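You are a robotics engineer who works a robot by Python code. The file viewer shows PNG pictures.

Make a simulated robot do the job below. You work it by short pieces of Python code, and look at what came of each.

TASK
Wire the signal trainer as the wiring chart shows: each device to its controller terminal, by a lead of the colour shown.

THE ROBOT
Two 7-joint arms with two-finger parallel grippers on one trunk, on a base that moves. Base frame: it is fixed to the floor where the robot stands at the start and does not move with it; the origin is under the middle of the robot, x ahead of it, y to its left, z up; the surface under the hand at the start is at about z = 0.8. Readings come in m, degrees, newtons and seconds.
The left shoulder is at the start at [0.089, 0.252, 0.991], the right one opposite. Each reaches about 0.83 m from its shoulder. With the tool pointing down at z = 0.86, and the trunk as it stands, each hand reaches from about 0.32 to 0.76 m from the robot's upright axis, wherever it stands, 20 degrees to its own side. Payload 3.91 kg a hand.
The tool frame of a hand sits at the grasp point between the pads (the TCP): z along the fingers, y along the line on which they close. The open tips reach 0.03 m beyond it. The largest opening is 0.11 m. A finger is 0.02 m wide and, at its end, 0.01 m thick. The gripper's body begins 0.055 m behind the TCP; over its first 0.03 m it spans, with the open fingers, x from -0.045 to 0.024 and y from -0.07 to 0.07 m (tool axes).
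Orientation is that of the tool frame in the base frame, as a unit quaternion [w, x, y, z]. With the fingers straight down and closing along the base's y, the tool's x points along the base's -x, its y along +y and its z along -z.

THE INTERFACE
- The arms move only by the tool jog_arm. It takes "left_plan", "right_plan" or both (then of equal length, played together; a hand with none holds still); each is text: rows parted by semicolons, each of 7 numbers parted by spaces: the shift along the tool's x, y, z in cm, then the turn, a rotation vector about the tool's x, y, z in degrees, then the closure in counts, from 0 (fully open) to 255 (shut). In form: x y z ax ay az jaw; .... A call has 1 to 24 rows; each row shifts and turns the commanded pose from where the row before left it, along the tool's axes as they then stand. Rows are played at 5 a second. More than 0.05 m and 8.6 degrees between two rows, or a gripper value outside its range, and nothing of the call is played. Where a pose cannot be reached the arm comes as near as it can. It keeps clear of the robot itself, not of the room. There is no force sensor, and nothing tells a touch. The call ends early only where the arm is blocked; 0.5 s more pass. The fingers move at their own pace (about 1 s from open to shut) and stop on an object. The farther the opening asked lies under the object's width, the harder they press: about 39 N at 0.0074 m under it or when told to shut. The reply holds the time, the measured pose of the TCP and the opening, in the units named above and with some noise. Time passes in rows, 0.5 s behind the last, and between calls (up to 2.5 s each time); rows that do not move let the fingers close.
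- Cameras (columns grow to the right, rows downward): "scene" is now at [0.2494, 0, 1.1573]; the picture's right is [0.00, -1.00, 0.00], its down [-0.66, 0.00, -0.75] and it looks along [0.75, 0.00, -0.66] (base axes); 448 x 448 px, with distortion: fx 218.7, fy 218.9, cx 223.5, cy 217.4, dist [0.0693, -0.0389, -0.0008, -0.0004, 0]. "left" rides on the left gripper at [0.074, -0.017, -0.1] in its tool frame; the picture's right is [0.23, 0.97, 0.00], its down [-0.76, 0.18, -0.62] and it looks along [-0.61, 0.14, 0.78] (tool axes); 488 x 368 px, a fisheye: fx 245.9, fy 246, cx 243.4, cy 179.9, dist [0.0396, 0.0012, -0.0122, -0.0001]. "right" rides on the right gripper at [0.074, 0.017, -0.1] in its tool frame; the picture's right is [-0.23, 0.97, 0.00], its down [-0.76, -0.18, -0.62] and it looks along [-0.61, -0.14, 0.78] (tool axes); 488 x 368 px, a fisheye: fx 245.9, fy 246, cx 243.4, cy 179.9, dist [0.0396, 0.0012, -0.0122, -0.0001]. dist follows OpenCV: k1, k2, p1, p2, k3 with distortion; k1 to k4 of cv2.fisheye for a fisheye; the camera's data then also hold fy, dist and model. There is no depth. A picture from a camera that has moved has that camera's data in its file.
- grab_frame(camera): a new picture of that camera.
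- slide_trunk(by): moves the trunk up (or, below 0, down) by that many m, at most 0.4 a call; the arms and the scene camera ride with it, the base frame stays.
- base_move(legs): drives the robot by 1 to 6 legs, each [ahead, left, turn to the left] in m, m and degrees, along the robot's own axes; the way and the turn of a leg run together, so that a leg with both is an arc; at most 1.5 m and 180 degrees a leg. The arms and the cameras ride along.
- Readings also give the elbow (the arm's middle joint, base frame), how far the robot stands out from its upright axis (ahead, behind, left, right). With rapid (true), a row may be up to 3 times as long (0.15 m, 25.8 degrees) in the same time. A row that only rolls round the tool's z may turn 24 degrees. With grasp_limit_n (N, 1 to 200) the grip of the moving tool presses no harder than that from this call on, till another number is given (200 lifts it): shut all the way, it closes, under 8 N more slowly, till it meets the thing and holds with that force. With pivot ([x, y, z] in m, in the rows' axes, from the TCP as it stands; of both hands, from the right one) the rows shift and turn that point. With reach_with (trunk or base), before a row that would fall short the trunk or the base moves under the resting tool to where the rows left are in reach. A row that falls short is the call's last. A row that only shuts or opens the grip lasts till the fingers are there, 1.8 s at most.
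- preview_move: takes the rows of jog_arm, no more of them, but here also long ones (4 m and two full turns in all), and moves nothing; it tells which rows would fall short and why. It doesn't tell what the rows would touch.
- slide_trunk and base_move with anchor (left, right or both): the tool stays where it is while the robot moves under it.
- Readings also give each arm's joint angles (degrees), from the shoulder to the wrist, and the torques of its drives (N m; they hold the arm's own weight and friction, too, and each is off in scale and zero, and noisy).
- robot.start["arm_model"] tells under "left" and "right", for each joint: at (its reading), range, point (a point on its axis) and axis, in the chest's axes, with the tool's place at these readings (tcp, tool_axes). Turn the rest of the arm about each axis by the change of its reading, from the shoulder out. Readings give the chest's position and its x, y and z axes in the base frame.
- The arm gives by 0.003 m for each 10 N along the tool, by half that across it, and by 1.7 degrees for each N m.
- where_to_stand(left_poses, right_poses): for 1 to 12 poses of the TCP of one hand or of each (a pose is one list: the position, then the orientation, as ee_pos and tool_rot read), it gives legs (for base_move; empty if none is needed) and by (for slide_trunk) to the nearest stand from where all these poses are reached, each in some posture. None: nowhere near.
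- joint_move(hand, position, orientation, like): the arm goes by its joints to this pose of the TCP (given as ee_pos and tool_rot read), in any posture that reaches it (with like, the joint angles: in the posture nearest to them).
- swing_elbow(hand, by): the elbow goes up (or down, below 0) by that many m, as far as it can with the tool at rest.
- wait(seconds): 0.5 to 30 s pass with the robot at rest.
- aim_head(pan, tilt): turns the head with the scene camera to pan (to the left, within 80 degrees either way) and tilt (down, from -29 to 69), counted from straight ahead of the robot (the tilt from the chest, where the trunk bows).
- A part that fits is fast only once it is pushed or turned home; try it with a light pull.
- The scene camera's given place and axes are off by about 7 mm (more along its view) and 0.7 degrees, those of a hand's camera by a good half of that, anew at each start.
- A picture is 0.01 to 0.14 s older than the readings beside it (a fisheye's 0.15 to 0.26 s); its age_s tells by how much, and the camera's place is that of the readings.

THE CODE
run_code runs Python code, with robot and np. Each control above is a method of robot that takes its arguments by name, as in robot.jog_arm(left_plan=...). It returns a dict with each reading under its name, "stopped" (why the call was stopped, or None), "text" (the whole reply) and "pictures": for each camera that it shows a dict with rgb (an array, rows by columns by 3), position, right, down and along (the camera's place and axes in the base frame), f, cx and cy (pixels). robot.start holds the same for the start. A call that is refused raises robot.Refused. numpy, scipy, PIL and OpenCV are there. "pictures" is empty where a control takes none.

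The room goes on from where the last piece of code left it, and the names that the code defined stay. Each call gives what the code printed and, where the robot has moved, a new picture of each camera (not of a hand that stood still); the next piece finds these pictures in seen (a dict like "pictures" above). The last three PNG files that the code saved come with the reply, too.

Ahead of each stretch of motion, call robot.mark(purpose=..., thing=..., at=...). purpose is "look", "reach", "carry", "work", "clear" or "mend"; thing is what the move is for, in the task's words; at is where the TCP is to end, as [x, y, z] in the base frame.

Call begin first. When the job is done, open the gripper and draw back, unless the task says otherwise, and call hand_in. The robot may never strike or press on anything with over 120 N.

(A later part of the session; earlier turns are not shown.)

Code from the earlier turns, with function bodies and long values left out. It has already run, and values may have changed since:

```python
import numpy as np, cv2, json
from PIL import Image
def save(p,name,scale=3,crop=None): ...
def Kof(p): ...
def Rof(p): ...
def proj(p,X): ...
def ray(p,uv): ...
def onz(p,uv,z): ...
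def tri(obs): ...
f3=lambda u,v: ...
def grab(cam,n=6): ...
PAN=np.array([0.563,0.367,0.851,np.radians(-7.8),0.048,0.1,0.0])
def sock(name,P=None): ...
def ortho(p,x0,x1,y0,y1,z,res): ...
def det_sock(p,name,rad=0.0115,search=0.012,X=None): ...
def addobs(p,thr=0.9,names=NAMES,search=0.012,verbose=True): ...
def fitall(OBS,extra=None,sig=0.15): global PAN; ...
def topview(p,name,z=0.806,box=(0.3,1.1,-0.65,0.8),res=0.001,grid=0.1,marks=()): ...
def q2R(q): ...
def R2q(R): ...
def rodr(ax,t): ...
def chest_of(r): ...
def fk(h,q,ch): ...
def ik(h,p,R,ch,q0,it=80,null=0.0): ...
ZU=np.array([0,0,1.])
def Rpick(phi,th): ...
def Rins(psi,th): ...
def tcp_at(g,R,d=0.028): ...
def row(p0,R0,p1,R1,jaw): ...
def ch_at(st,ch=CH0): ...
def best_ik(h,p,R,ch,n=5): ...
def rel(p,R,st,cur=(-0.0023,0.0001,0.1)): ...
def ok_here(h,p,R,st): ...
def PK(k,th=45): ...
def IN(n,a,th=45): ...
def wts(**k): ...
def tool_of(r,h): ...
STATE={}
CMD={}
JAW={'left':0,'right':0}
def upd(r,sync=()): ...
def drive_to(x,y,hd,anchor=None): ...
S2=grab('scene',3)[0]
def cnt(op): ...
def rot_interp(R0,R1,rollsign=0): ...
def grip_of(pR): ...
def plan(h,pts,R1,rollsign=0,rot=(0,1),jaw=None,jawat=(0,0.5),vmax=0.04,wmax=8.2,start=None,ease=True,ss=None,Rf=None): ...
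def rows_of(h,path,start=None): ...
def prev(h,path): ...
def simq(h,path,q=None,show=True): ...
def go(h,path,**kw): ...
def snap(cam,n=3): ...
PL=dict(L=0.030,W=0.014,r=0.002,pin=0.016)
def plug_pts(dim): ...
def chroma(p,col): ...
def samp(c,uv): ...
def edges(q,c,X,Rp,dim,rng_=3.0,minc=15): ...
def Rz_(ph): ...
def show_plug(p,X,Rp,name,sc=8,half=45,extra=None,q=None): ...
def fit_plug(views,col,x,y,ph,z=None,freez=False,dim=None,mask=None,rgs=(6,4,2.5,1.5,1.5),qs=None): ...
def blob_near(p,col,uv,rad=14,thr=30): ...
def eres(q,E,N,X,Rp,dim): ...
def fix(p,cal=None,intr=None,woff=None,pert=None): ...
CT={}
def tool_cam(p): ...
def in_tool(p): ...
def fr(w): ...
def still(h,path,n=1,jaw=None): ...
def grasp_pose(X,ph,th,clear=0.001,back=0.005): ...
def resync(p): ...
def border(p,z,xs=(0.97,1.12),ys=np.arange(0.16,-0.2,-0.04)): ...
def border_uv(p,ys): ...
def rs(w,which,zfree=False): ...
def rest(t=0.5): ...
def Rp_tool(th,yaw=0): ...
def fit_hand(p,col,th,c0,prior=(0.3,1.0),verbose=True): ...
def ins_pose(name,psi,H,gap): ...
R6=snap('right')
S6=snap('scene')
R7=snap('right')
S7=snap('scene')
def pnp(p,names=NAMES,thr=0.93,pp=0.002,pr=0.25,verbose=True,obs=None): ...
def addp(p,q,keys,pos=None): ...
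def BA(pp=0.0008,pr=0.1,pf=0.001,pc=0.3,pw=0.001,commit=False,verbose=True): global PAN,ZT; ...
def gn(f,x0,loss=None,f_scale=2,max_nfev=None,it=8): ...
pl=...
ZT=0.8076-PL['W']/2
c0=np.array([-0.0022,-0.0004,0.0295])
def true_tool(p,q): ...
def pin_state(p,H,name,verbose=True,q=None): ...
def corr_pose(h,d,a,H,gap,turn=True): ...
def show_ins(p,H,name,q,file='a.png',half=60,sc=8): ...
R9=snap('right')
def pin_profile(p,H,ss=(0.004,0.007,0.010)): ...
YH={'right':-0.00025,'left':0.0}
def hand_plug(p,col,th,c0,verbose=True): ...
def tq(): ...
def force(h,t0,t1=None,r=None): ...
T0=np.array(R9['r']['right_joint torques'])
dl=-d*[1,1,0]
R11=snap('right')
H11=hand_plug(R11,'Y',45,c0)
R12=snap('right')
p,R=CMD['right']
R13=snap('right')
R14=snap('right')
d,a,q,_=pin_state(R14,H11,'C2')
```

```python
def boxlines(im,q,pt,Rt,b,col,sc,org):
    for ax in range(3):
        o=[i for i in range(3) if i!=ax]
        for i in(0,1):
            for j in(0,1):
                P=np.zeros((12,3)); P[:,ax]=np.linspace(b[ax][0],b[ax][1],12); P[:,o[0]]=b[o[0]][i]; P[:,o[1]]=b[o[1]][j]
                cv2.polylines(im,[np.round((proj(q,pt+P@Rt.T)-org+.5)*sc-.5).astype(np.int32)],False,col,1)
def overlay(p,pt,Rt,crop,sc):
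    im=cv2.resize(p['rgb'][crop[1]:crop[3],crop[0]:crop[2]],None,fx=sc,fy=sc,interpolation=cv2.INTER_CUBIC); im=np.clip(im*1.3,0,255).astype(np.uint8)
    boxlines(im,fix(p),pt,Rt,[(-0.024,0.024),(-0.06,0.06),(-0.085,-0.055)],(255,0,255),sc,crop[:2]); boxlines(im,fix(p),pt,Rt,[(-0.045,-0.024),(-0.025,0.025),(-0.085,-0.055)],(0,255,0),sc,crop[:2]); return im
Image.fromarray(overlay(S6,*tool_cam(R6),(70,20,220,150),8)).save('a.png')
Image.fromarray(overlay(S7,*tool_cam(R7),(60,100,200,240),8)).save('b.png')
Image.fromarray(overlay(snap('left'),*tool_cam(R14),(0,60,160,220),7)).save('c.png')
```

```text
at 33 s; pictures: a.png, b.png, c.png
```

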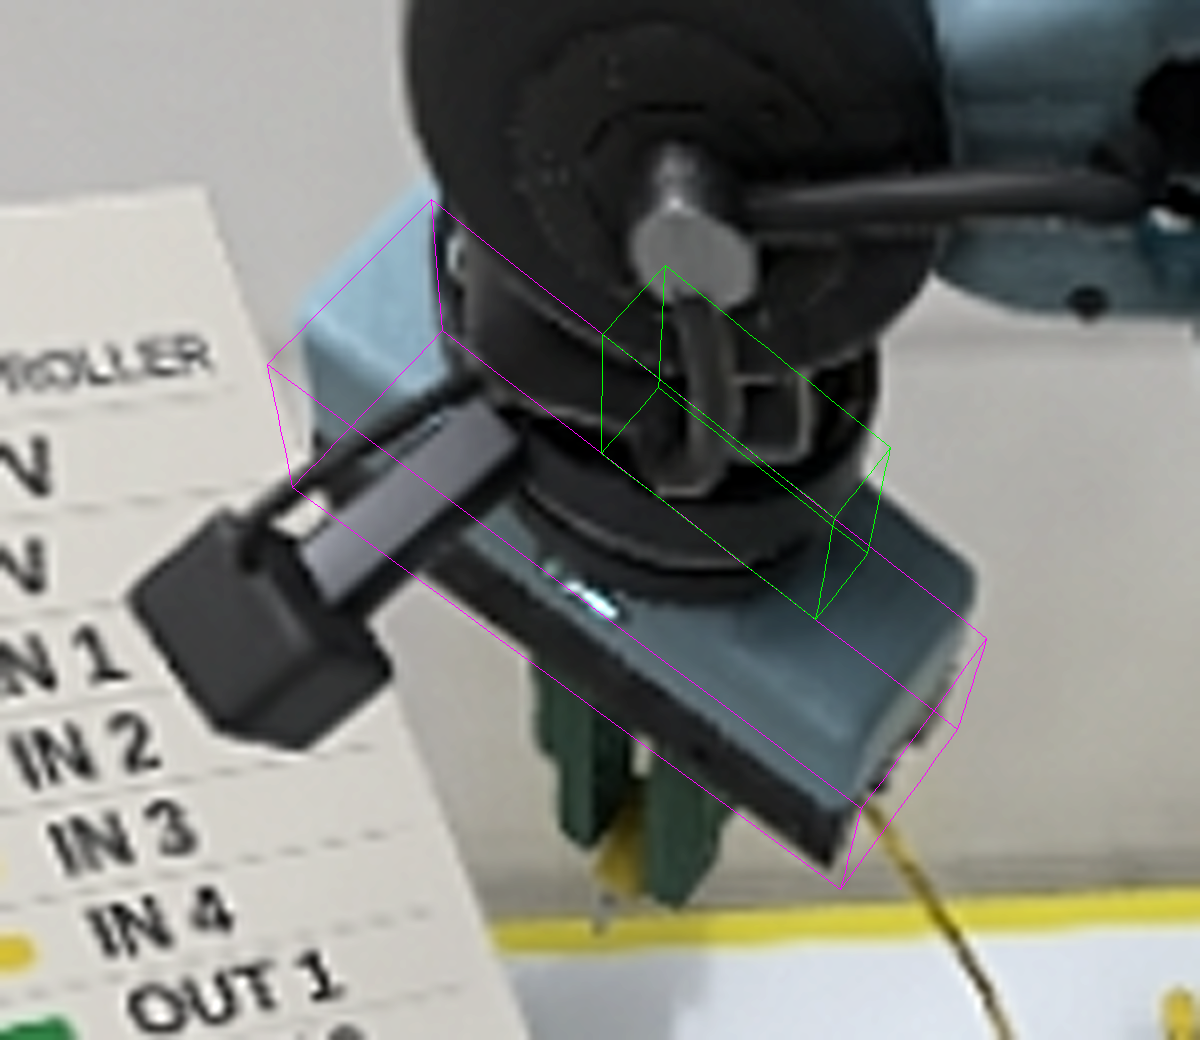

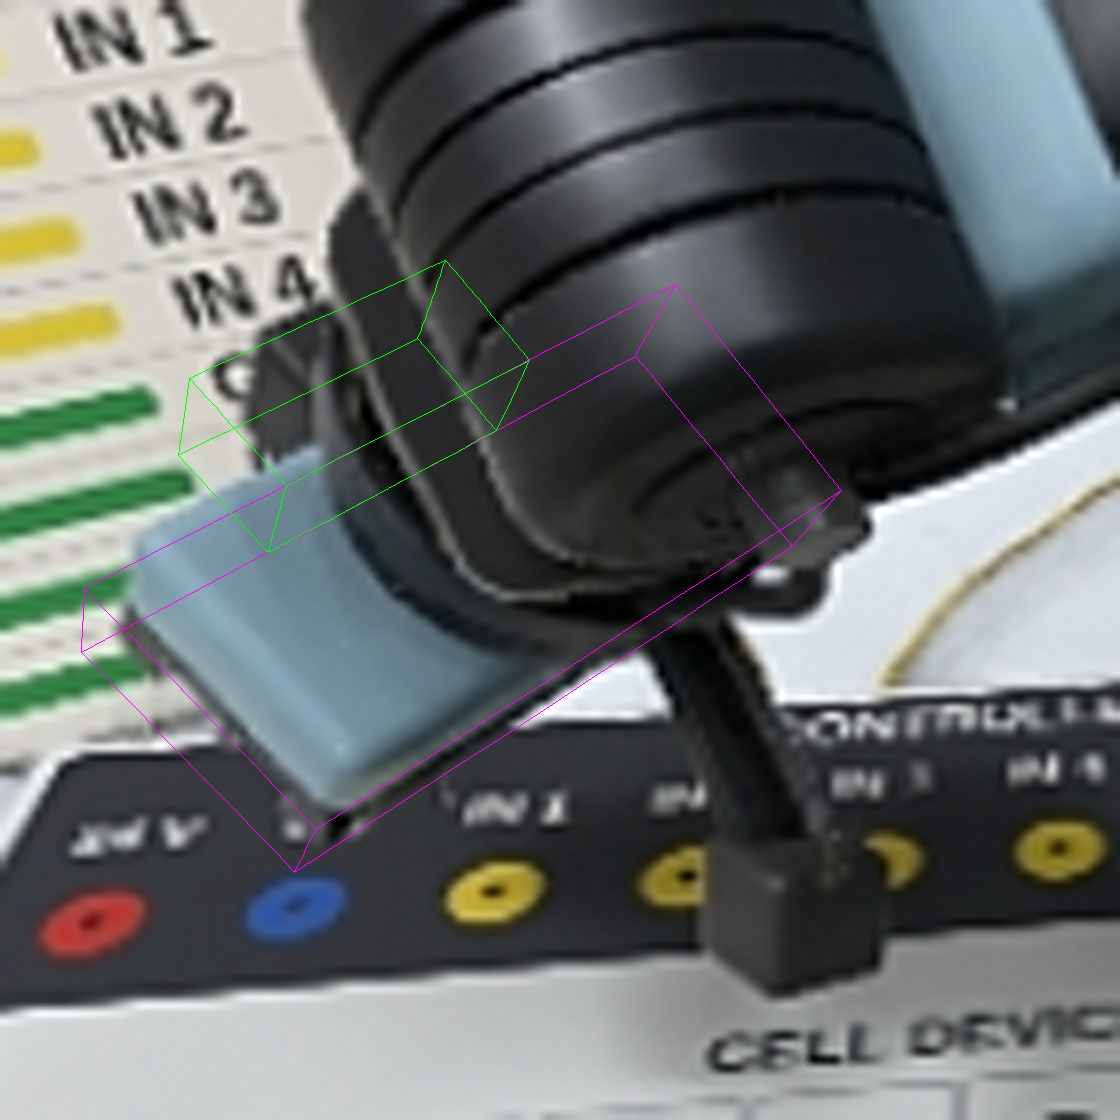

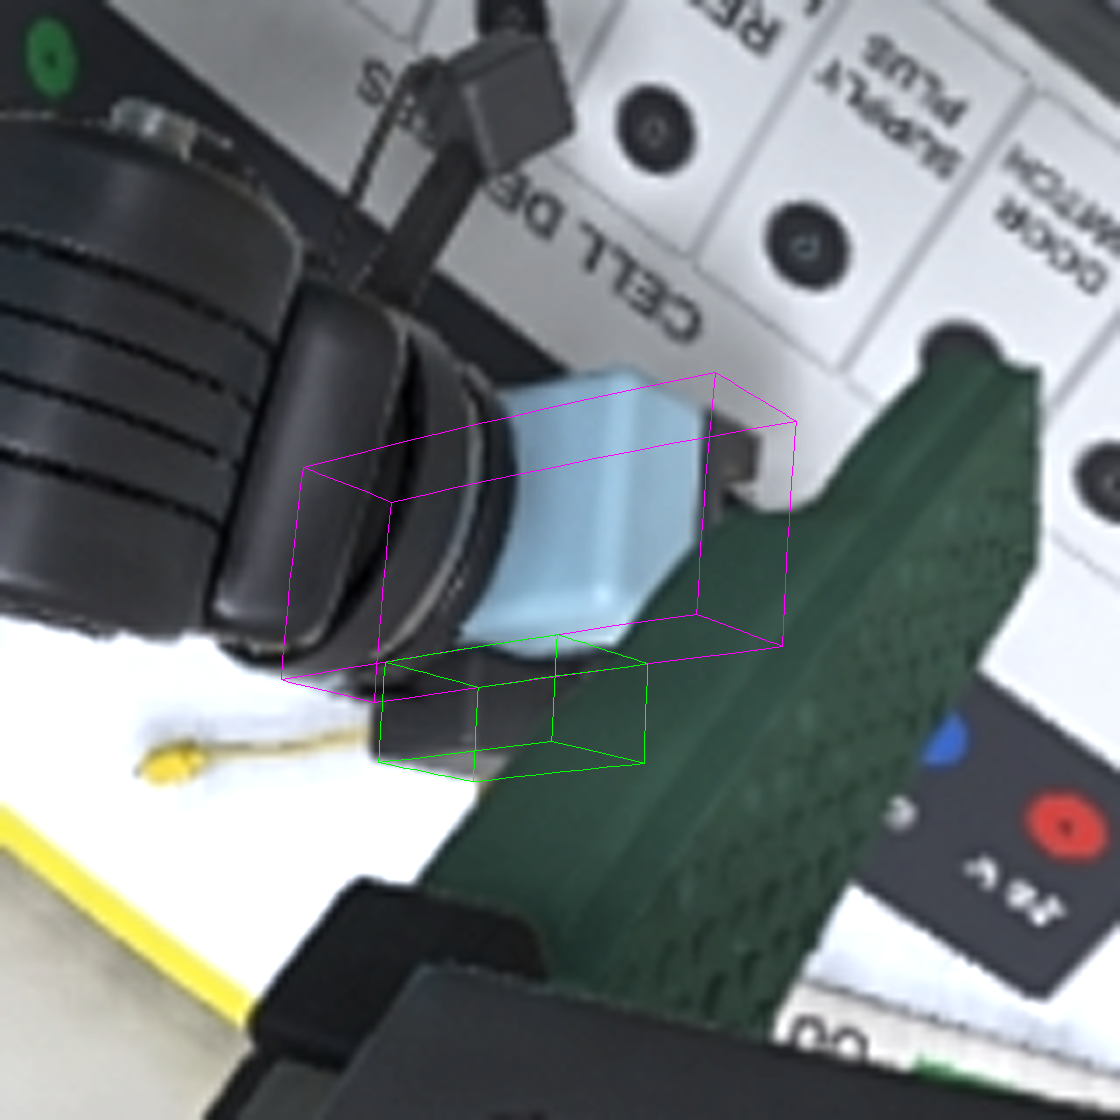

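```python
def pan_uv(X):
    ex=np.array([np.cos(PAN[3]),np.sin(PAN[3]),0]); ey=np.array([-np.sin(PAN[3]),np.cos(PAN[3]),0]); d=np.atleast_2d(X)-PAN[:3]; return np.stack([d@ex,d@ey,d[:,2]],1)
print(pan_uv(onz(fix(S2),[[1.5,305.5],[335,270],[285,179],[66,194]],0.8505)).round(3))
BOX=np.array([[-0.075,0.165],[-0.465,0.042]])
def boxpts(b,n=5):
    g=np.stack(np.meshgrid(*[np.linspace(l,h,n) for l,h in b],indexing='ij'),-1).reshape(-1,3); return g
def hand_pts(h,op):
    sg=1 if h=='right' else -1; o=op/2; P={}
    P['finger']=np.vstack([boxpts([(-.0095,.0095),sorted((s*o,s*(o+.011))),(0.005,0.0296)],4) for s in(-1,1)]+[boxpts([(-.01,.01),sorted((s*o,s*(o+.019))),(-0.055,0.005)],5) for s in(-1,1)])
    P['body']=np.vstack([boxpts([(-.026,.026),(-.057,.057),(-0.1,-0.055)],9),boxpts([(-.045,-.024),(-.02,.02),(-0.1,-0.055)]),boxpts([(-.04,.04),(-.04,.04),(-0.23,-0.1)])])
    t,Rn=CT[h]; P['cam']=np.vstack([boxpts([(-.014,.014),(-.014,.014),(-0.026,0.002)])@Rn.T+t,boxpts([(0.03,0.074),(sg*0.012-.008,sg*0.012+.008),(-0.135,-0.105)],4)])
    return P
PLUGGED={}
def clearance(h,path,skip=()):
    out={}
    for i,(p,R,j) in enumerate(path):
        for k,P in hand_pts(h,max(0.012,0.11*(1-j/255))).items():
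            W=p+P@R.T; U=pan_uv(W); dx=np.maximum(np.maximum(BOX[0,0]-U[:,0],U[:,0]-BOX[0,1]),0); dy=np.maximum(np.maximum(BOX[1,0]-U[:,1],U[:,1]-BOX[1,1]),0)
            ds={'box':np.where((dx==0)&(dy==0),U[:,2],np.sqrt(dx**2+dy**2+np.maximum(U[:,2],0)**2)).min(),'table':(W[:,2]-ZT).min()}
            for n in PLUGGED:
                if n in skip: continue
                D=W-sock(n); dd=np.hypot(np.maximum(np.hypot(D[:,0],D[:,1])-0.008,0),np.maximum(D[:,2]-0.04,0)).min()
                ds['plug']=min(ds.get('plug',9),dd)
            a=np.array([0.862,0.228]); b=np.array([0.735,0.625]); t=(b-a)/np.linalg.norm(b-a); n_=np.array([t[1],-t[0]]); s=(W[:,:2]-a)@t; f=(W[:,:2]-a)@n_-0.3*(W[:,2]-0.8)
            ds['chart']=np.sqrt(np.maximum(-f,0)**2+np.maximum(np.maximum(-s,s-0.42),0)**2+np.maximum(W[:,2]-1.1,0)**2).min()
            for o,v in ds.items():
                if v<out.get((k,o),(9,))[0]: out[(k,o)]=(v,i)
    print('clear mm:',', '.join('%s-%s %.0f@%d'%(k,o,v*1e3,i) for (k,o),(v,i) in sorted(out.items(),key=lambda x:x[1][0]) if v<0.045))
OPEN=cnt(0.030)
def release_rows(h,relax=0.0,back=0.04):
    p,R=CMD[h]; p=p+ZU*relax
    return [(p,R,OPEN+25),(p,R,OPEN),(p-R[:,2]*back*0.35,R,OPEN),(p-R[:,2]*back+ZU*0.004,R,OPEN)]
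def chain(h,first,*a,**k):
    j=JAW[h]; JAW[h]=first[-1][2]
    try: return first+plan(h,*a,start=first[-1][:2],**k)
    finally: JAW[h]=j
PLUGGED['C2']='Y2'
Xn,phn,thn=np.array([pl['Y3b'][0],pl['Y3b'][1],0.8076]),84.4,51
pg,Rg=grasp_pose(Xn,phn,thn); g=grip_of((pg,Rg)); print(Xn)
first=release_rows('right',relax=-0.0025); g0=grip_of(first[-1][:2])
pa=chain('right',first,[g0+[-0.005,-0.015,0.05],[0.68,0.10,0.975],g+[0,-0.005,0.11],g+[0,0,0.055]],Rg,rollsign=1,rot=(0.08,0.9),ease=True)
prev('right',pa); clearance('right',pa[3:]+[(pg,Rg,OPEN)]); simq('right',pa)
```

```text
[[-0.077  0.03   0.   ]
 [-0.078 -0.457  0.   ]
 [ 0.165 -0.453  0.   ]
 [ 0.167  0.033  0.   ]]
[0.7329 0.0177 0.8076]
preview 26 rows: every row is in reach
clear mm: finger-table 1@23, body-box 7@23, finger-box 13@23, finger-plug 24@0, body-table 45@23
   5 [ 138.   41.  -84.  122. -115.   77. -108.] 0.0 elbow [ 0.57 -0.18  1.05]
   11 [131.  54. -68. 119. -99.  77. -83.] 0.0 elbow [ 0.55 -0.25  1.02]
   17 [124.  65. -61. 107. -82.  77. -63.] 0.0 elbow [ 0.52 -0.3   1.  ]
   23 [117.  69. -62.  95. -70.  76. -38.] 0.0 elbow [ 0.5  -0.32  0.98]
   25 [112.  70. -64.  96. -71.  71. -37.] 0.0 elbow [ 0.5  -0.33  0.97]
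at 33 s; pictures: scene
```

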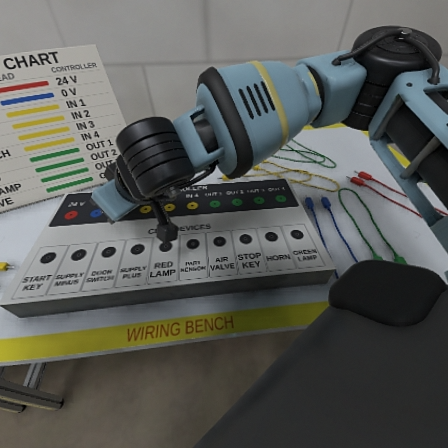

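```python
BOX=np.array([[-0.08,0.169],[-0.459,0.036]])
FL=lambda p:[float(v) for v in p]
robot.mark(purpose='clear',thing='yellow plug in IN 1',at=FL(first[-1][0]))
go('right',pa[:4])
robot.mark(purpose='reach',thing='plug of the second yellow lead',at=FL(pg))
go('right',pa[4:]); rest()
Ra=snap('right'); Sa=snap('scene'); q,ob=pnp(Ra)
X,a,e,ed=fit_plug([Ra],'Y',Xn[0],Xn[1],phn,qs=[q]); print(X,a,e); print(fit_plug([Ra],'Y',Xn[0],Xn[1],phn,freez=True)[:3])
save(Ra,'a.png',3); save(Sa,'b.png',3)
```

```text
t 34.9 tcp [0.6114 0.2253 0.9162] err mm [-0.4  0.1 -0.6] deg [ 0.   0.1 -0.1] open 0.0298 q [149.4, 38.7, -103.8, 122.4, -118.4, 64.7, -103.6] stop None
t 39.6 tcp [0.7315 0.0038 0.8857] err mm [ 0.9  2.7 -0.9] deg [-0.  0.  0.] open 0.0298 q [131.8, 71.1, -90.0, 96.0, -64.0, 63.7, -39.5] stop None
pnp right ['D3', 'D4', 'D5', 'D6', 'D7', 'D8', 'C4', 'C5', 'C6', 'C7', 'C8'] shift [ 0.9 -0.1  0.2] turn [ 0.05 -0.    0.04] rms px 0.23
[0.7329 0.0174 0.8076] 84.92587890086897 0.11346357260132121
(array([0.732 , 0.0175, 0.8062]), np.float64(84.89439410360885), 0.11662398938914928)
at 40 s; pictures: scene, right, a.png, b.png
```

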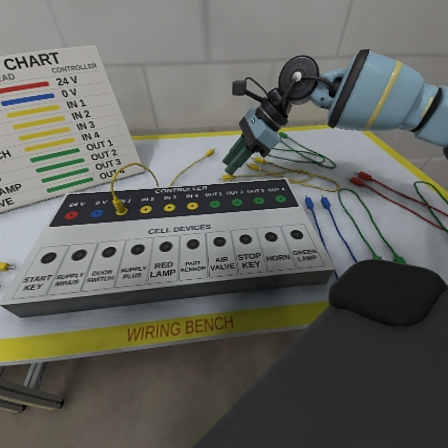

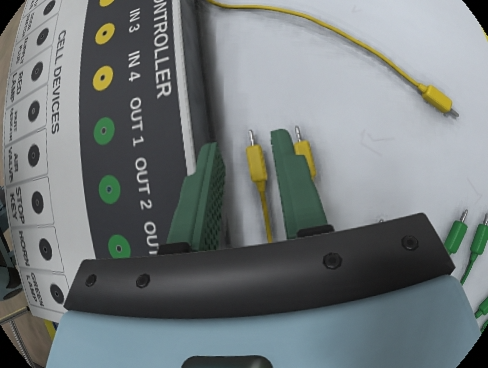

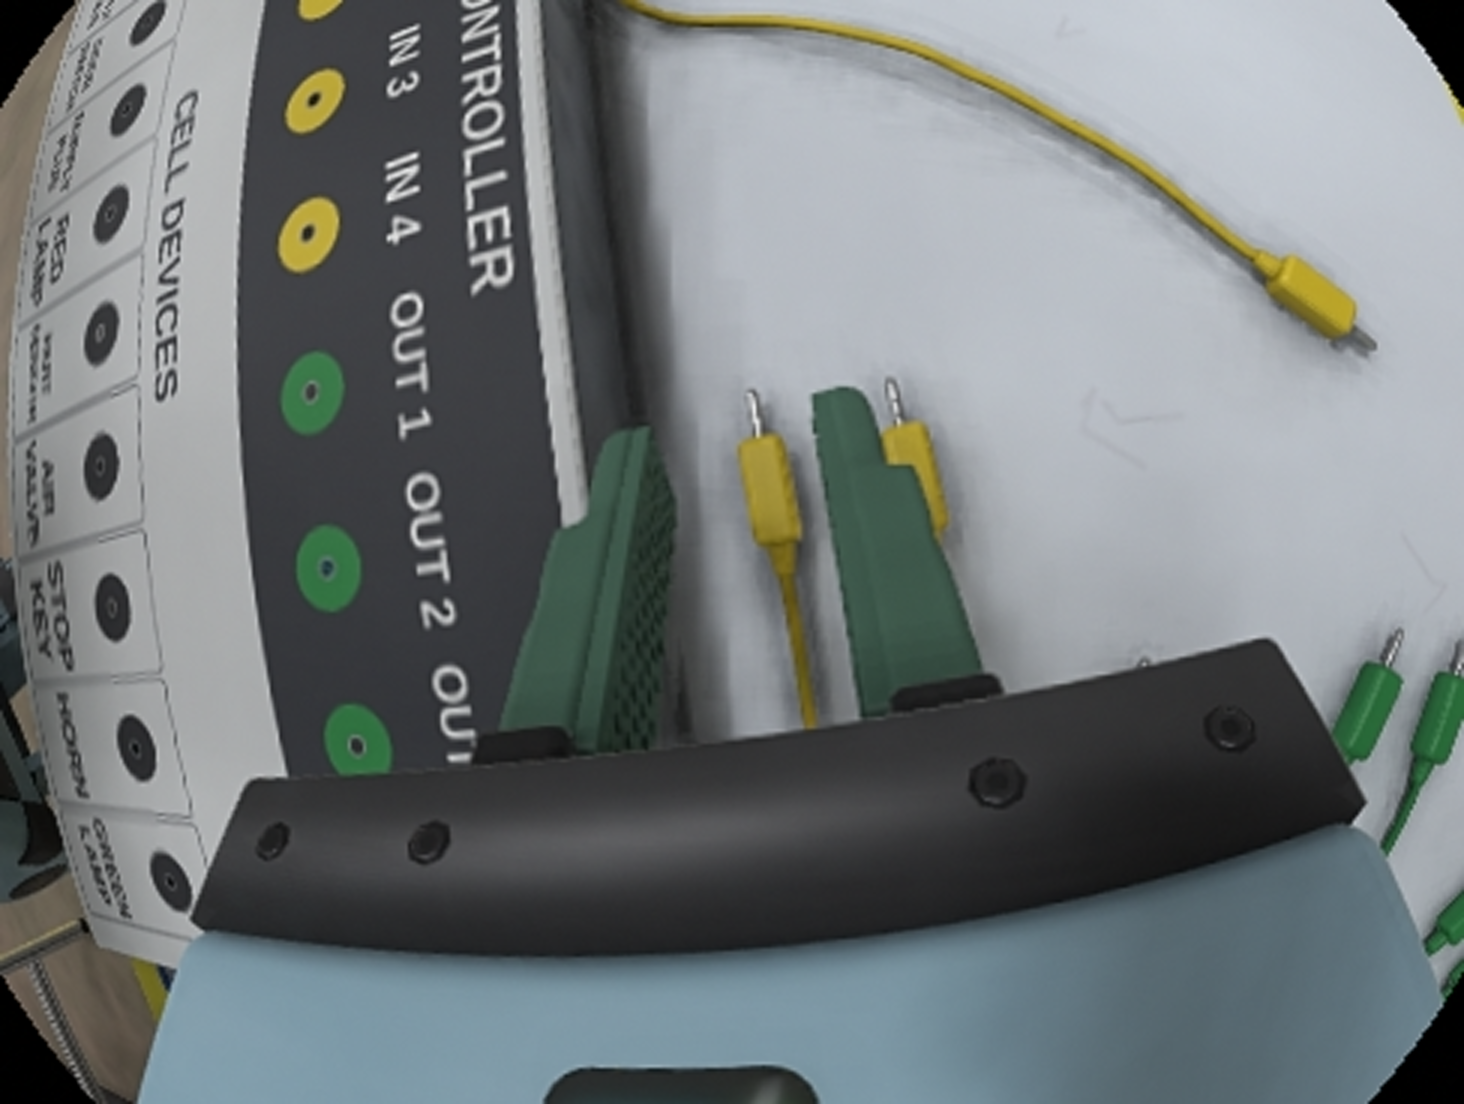

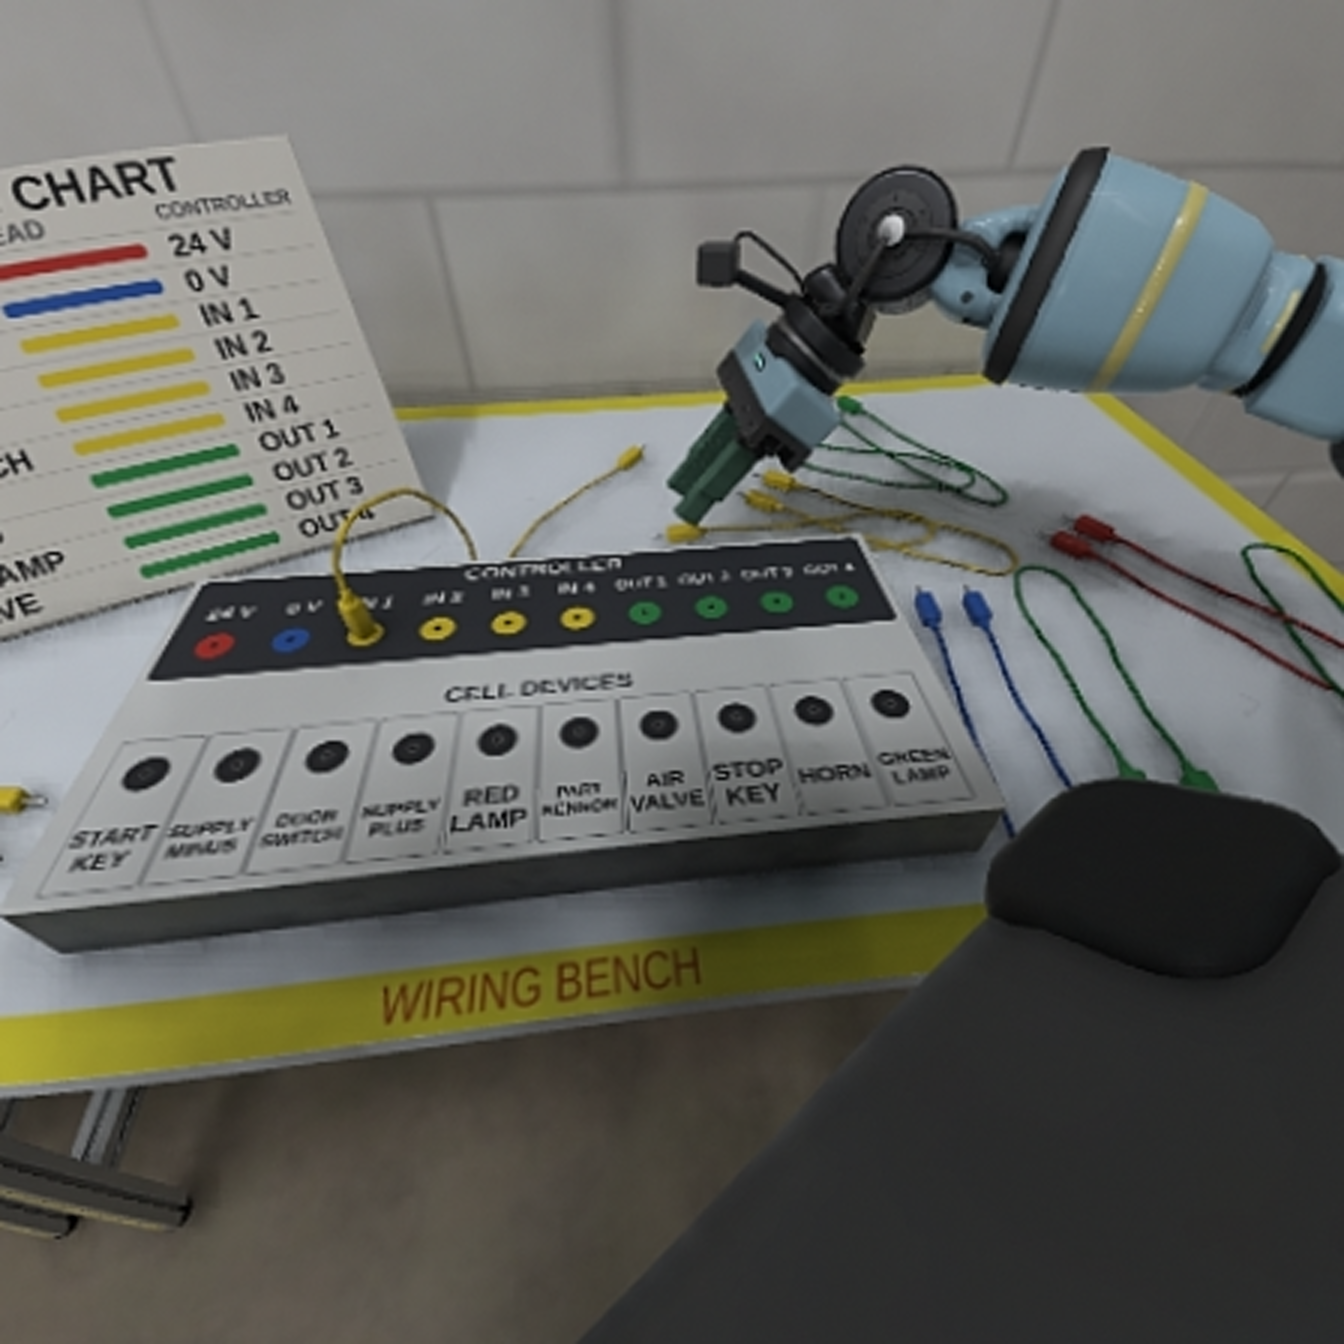

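```python
PL.update(L=0.0296,W=0.01245); ZP=0.8076; XG={'right':(0.0,-0.0003),'left':(0.0,0.0)}
def grasp_pose(X,ph,th,clear=0.001,back=0.0045,h='right'):
    R=Rpick(ph,th); t=np.radians(th); a=np.array([np.cos(np.radians(ph)),np.sin(np.radians(ph)),0])
    p=np.array(X)+a*(PL['L']/2-back-(0.0296*np.cos(t)+0.01*np.sin(t))); p[2]=X[2]-0.006+clear+0.0296*np.sin(t)+0.009*np.cos(t)
    return p-R[:,1]*YH[h],R
def descend(h,p,q,X,ph,th,**k):
    pt,Rt=true_tool(p,q); pg,Rg=grasp_pose(X,ph,th,h=h,**k); pc,Rc=CMD[h]
    Rn=Rg@Rt.T@Rc; pn=pc+(pg-pt); g=grip_of((pn,Rn))
    pa=plan(h,[g+[0,0,0.022],g],Rn,rot=(0,0.55),vmax=0.02); clearance(h,[(pg,Rg,JAW[h])]); go(h,pa); rest(); return pa
def look_grasp(h,col,X,ph,th,file='a.png'):
    p=snap(h); q,ob=pnp(p,thr=0.95); pt,Rt=true_tool(p,q)
    Xa,aa,e,ed=fit_plug([p],col,X[0],X[1],ph,z=X[2],qs=[q]); Xb,ab,eb,_=fit_plug([p],col,Xa[0],Xa[1],aa,z=X[2],qs=[q],freez=True,rgs=(2,1.5))
    ca,cb=Rt.T@(Xa-pt),Rt.T@(Xb-pt); a=Rt.T@Rz_(ab)[:,0]; th2=np.degrees(np.arctan2(a[0],a[2])); Rp=Rp_tool(th2)
    print('plug in tool (along,across,up mm): by height',(Rp.T@ca*1e3).round(1),'by size',(Rp.T@cb*1e3).round(1),'rms',round(e,2),round(eb,2),'th',round(th2,1),'yaw',round(np.degrees(a[1]),1))
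    print('finger tip above the support mm',round(((pt+Rt@[-0.009,0,0.0296])[2]-(Xb[2]-0.006))*1e3,1))
    show_plug(p,Xb,Rz_(ab),file,half=60,q=q,sc=6); return ca,cb,th2,p
def close_on(h,c):
    p,R=CMD[h]; lat=c[1]-YH[h]; p1=p+R[:,1]*lat if abs(lat)>0.0012 else p
    go(h,([(p1,R,JAW[h]+10)] if p1 is not p else [])+[(p1,R,255)])
descend('right',Ra,q,X,a,thn)
ca,cb,th2,Rb=look_grasp('right','Y',X,a,thn)
```

```text
clear mm: finger-table 1@0, body-box 7@0, finger-box 10@0, body-table 44@0
t 41.3 tcp [0.7328 0.0001 0.8309] err mm [ 2.6  0.7 -0.6] deg [-0.4 -0.2  0.2] open 0.0298 q [125.2, 71.5, -91.0, 95.7, -64.6, 57.9, -44.3] stop None
pnp right ['D9', 'C5', 'C6', 'C7', 'C8'] shift [ 0.   0.4 -0.5] turn [0.1  0.12 0.03] rms px 0.04
plug in tool (along,across,up mm): by height [ 17.8   2.4 -23.3] by size [ 17.8   2.4 -23.6] rms 0.2 0.2 th 51.1 yaw 0.1
finger tip above the support mm 0.9
at 42 s; pictures: scene, right, a.png
```

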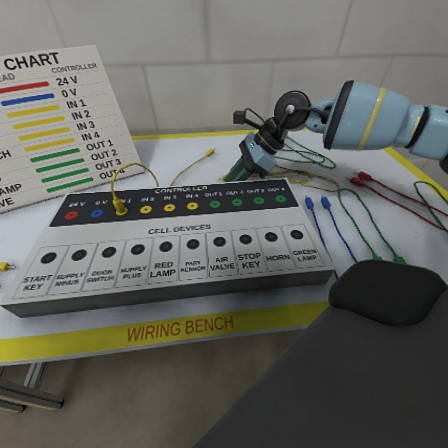

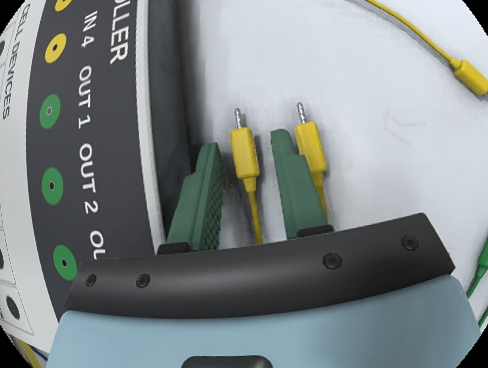

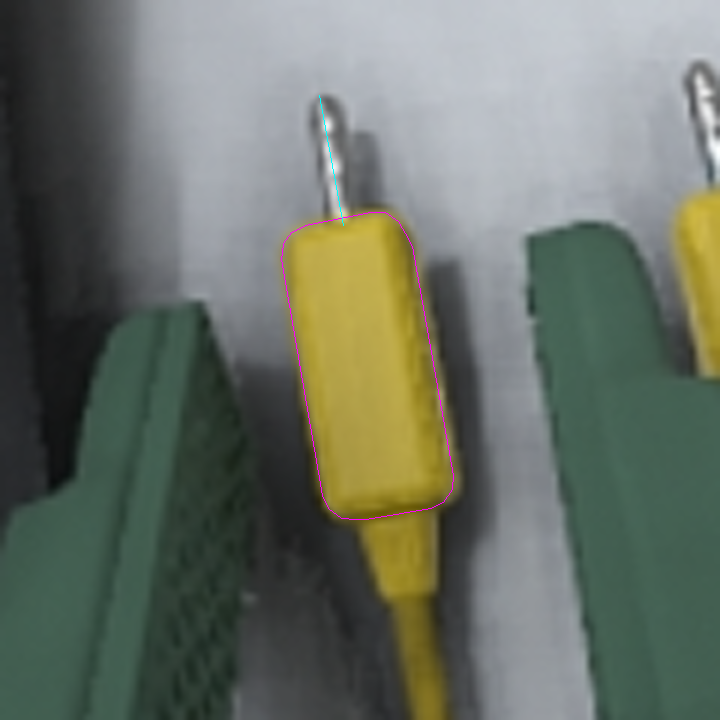

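```python
close_on('right',cb); rest()
c0=(ca+cb)/2; c0[1]=YH['right']; Rc_=snap('right'); H=hand_plug(Rc_,'Y',th2,c0); fit_hand(Rc_,'Y',th2,c0,prior=(10,0.1))
pi_,Ri=ins_pose('C5',25,H,0.010); g0=grip_of(CMD['right']); g1=grip_of((pi_,Ri))
pa=plan('right',[g0+[0.005,0.005,0.05],[0.745,0.09,0.945],[0.675,0.125,0.95],g1+[0,0,0.025],g1],Ri,rollsign=-1,rot=(0.12,0.85))
print(rot_interp(CMD['right'][1],Ri,-1)[1]); prev('right',pa); clearance('right',pa)
```

```text
t 42.5 tcp [0.7306 0.0008 0.8317] err mm [2.5 1.2 0.2] deg [-0.4 -0.2  0.2] open 0.0116 q [125.4, 71.8, -91.0, 96.6, -65.0, 57.8, -43.6] stop None
in hand: along, across, up, yaw [-0.62  0.48  0.01 -0.11] n 94 rms 0.22
in hand: along, across, up, yaw [-0.83  0.32  1.04 -0.07] n 95 rms 0.21
-135.55519428254573
preview 21 rows: every row is in reach
clear mm: finger-box 17@0, finger-table 21@0, body-box 27@0, cam-box 45@20
at 43 s; pictures: scene, right
```

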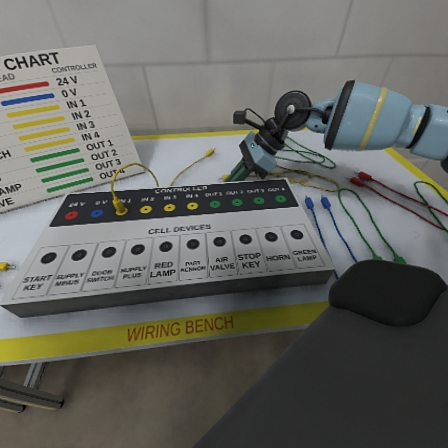

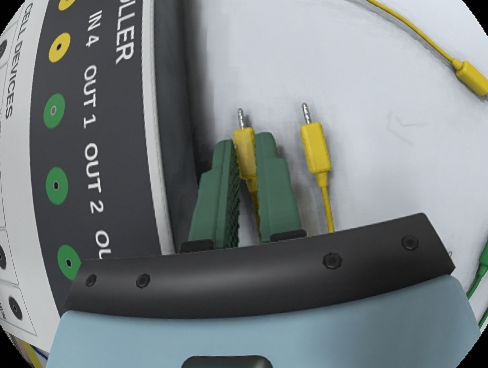

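```python
def held(h,col,ca,cb,th,pb,w=0.5):
    p=snap(h); qa,oa=pnp(pb,thr=0.95,verbose=False); qb,ob=pnp(p,thr=0.95,verbose=False)
    (pa_,Ra_),(pb_,Rb_)=true_tool(pb,qa),true_tool(p,qb)
    dz=(pb_+Rb_@cb)[2]-(pa_+Ra_@cb)[2]
    if len(oa)<3 or len(ob)<3: dz=0.35*(dz+STATE[h+'_ee_pos'][2]-pb['r'][h+'_ee_pos'][2])/2
    c0=ca*w+cb*(1-w)-Rp_tool(th)[:,2]*dz; c0[1]=YH[h]; print('hand rose mm',round(dz*1e3,2),'opening',STATE[h+'_opening'])
    return c0,hand_plug(p,col,th,c0),p
c0,H,Rc_=held('right','Y',ca,cb,th2,Rb)
robot.mark(purpose='carry',thing='second yellow lead plug to IN 4',at=FL(pi_))
go('right',pa); rest()
Rd=snap('right'); H2=hand_plug(Rd,'Y',th2,c0); d,a,q,_=pin_state(Rd,H2,'C5'); show_ins(Rd,H2,'C5',q); save(snap('scene'),'b.png',3)
```

```text
hand rose mm 1.19 opening 0.0116
in hand: along, across, up, yaw [-0.36  0.66  0.02 -0.15] n 92 rms 0.25
t 47.7 tcp [0.6133 0.1128 0.9057] err mm [ 1.7  1.4 -0.8] deg [0.1 0.  0. ] open 0.0116 q [141.9, 54.6, -101.1, 138.9, -133.8, 80.7, -90.3] stop None
in hand: along, across, up, yaw [-0.52  0.37  0.02 -0.02] n 92 rms 0.42
pnp right ['D3', 'C3', 'C4', 'C5', 'C6', 'C7'] shift [-0.8  0.8 -0.9] turn [ 0.1  -0.15 -0.14] rms px 0.13
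C5 tip offset mm: ahead 4.0 left 0.5 up 11.1  lean deg: ahead 0.2 left -0.0
at 48 s; pictures: scene, right, a.png, b.png
```

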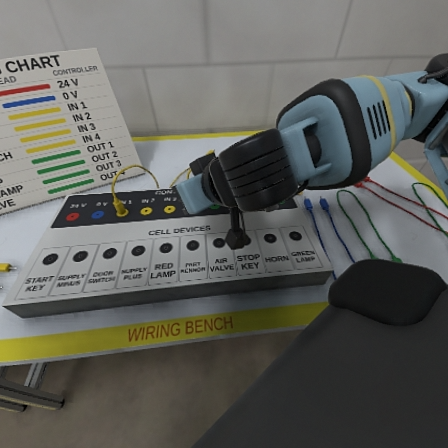

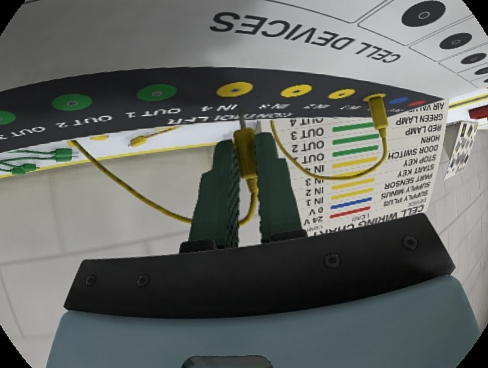

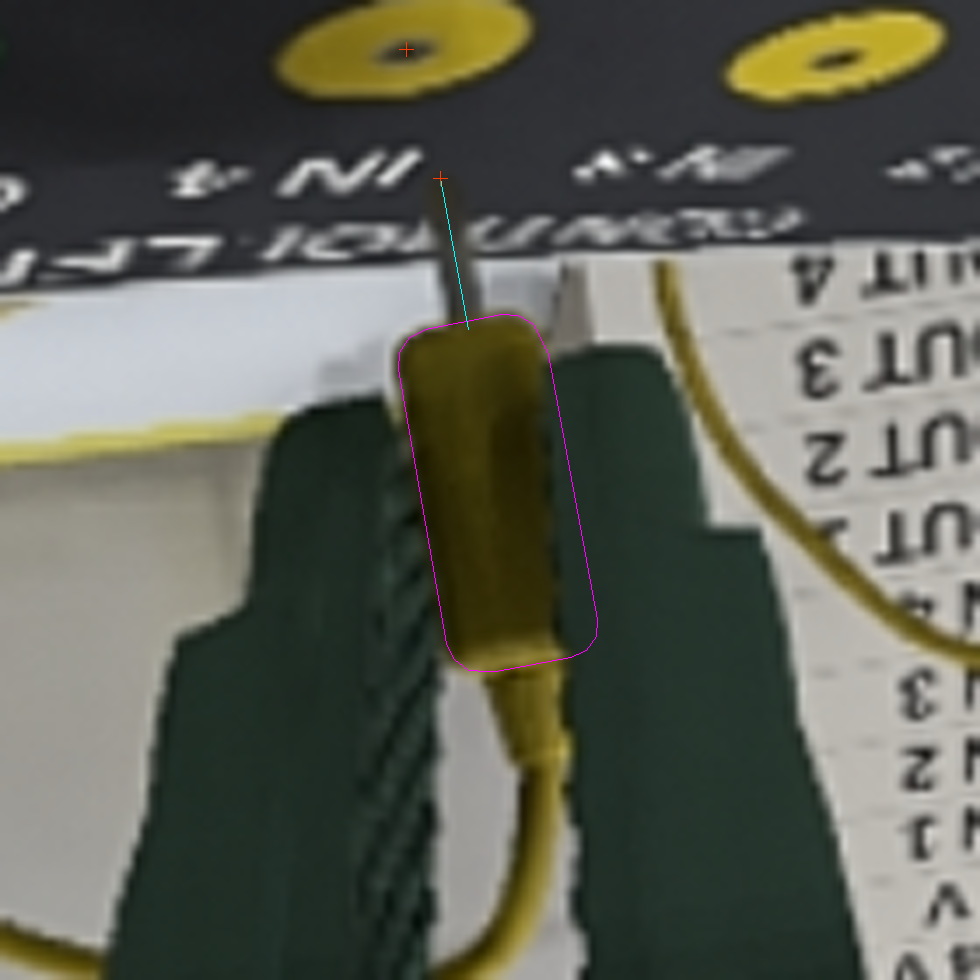

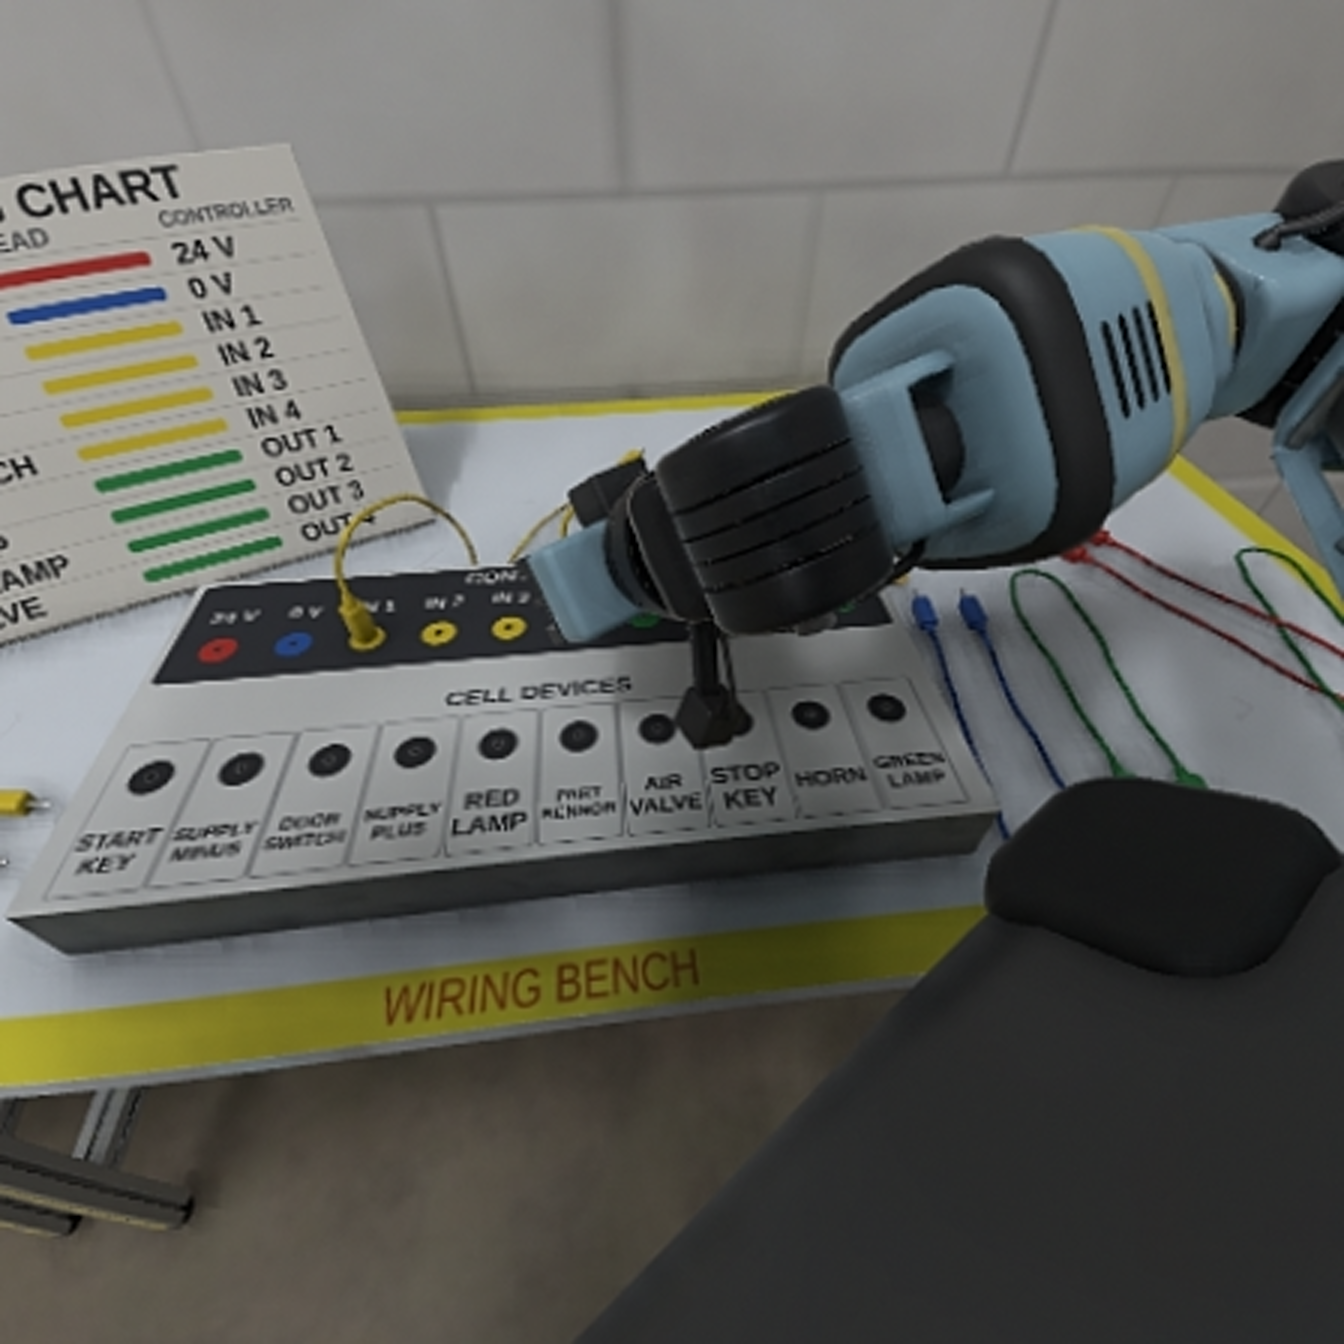

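```python
c0=c0+Rp_tool(th2)[:,2]*0.0005; H2=hand_plug(Rd,'Y',th2,c0); d,a,q,_=pin_state(Rd,H2,'C5')
def step_in(h,name,H,d,a,gaps,turn=True,look=True,file='a.png'):
    pa=[(*corr_pose(h,d,a,H,g,turn),255) for g in gaps]; go(h,pa); rest()
    p=snap(h); d,a,q,_=pin_state(p,H,name); show_ins(p,H,name,q,file); return d,a,p
d,a,Re=step_in('right','C5',H2,d,a,[0.007,0.004,0.002]); T0=tq()
```

```text
in hand: along, across, up, yaw [-0.64  0.3   0.02 -0.02] n 94 rms 0.41
pnp right ['D3', 'C3', 'C4', 'C5', 'C6', 'C7'] shift [-0.8  0.8 -0.9] turn [ 0.1  -0.15 -0.14] rms px 0.13
C5 tip offset mm: ahead 3.5 left 0.5 up 11.2  lean deg: ahead 0.2 left -0.0
t 49.0 tcp [0.6099 0.1113 0.8954] err mm [ 1.1  1.8 -1.9] deg [ 0.1 -0.2  0.1] open 0.0116 q [140.7, 54.8, -101.8, 140.1, -135.8, 81.1, -89.2] stop None
pnp right ['D3', 'D4', 'C3', 'C4', 'C5', 'C6', 'C7'] shift [ 0.2  0.9 -1. ] turn [ 0.15 -0.12 -0.14] rms px 0.23
C5 tip offset mm: ahead -1.2 left 0.4 up 0.9  lean deg: ahead 0.1 left 0.0
at 50 s; pictures: scene, right, a.png
```

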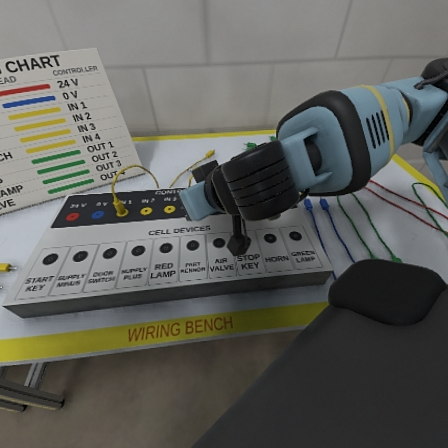

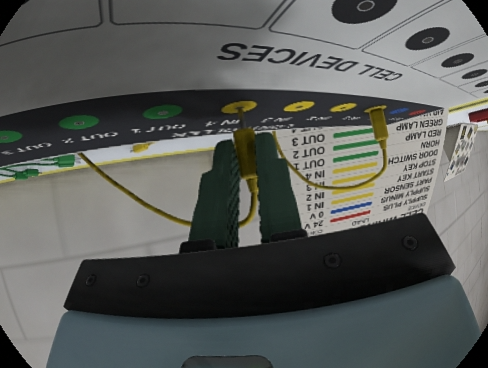

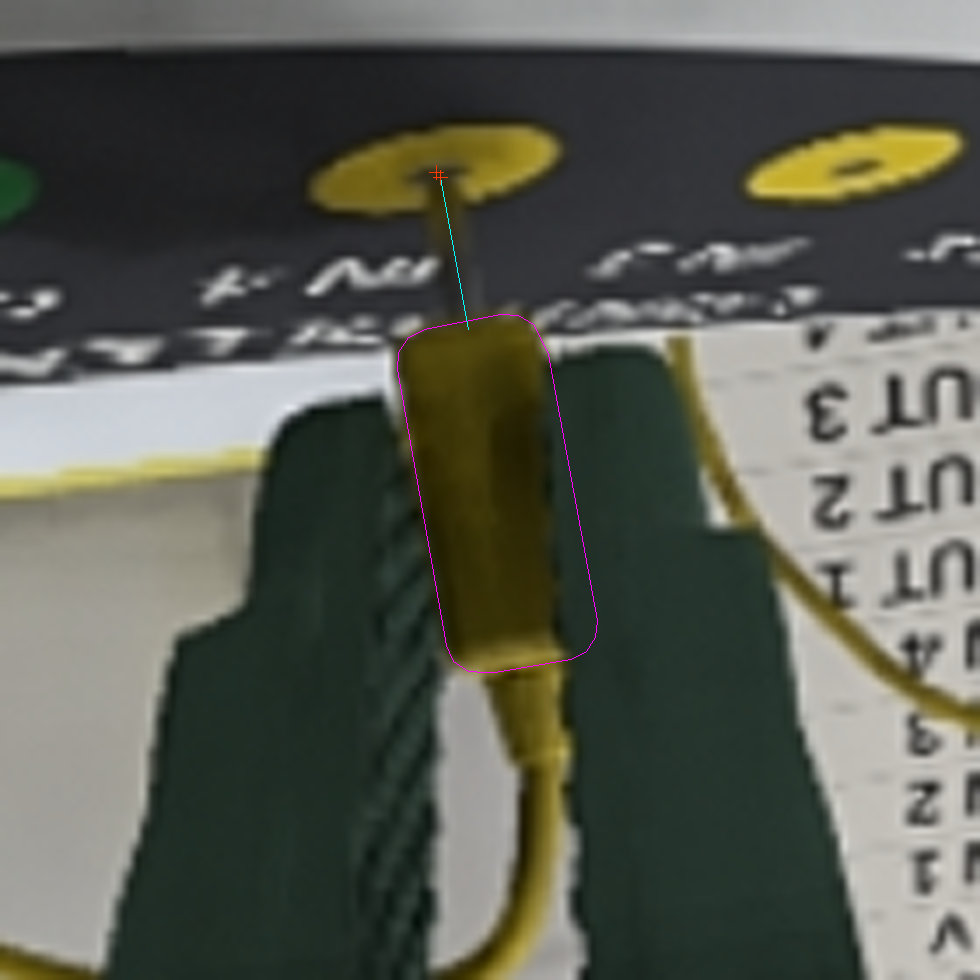

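```python
GAIN=np.array([0.75,0.75,1])
robot.mark(purpose='work',thing='push yellow plug into IN 4',at=FL(corr_pose('right',d,a,H2,-0.014)[0]))
d,a,Rf=step_in('right','C5',H2,d*GAIN,a,[0.0005,-0.003,-0.0065],turn=False); print('force',force('right',T0).round(1))
```

```text
t 50.5 tcp [0.6105 0.1105 0.8901] err mm [0.8 0.8 0.2] deg [ 0.1 -0.4 -0. ] open 0.0116 q [139.6, 54.6, -102.3, 140.0, -137.5, 81.1, -88.6] stop None
pnp right ['D3', 'D4', 'C4', 'C6', 'C7'] shift [0.3 1.2 0.9] turn [ 0.04 -0.05 -0.22] rms px 0.27
C5 tip offset mm: ahead -0.3 left 0.2 up -6.0  lean deg: ahead 0.3 left -0.1
force [ 1.2 -1.2  2.4]
at 51 s; pictures: scene, right, a.png
```

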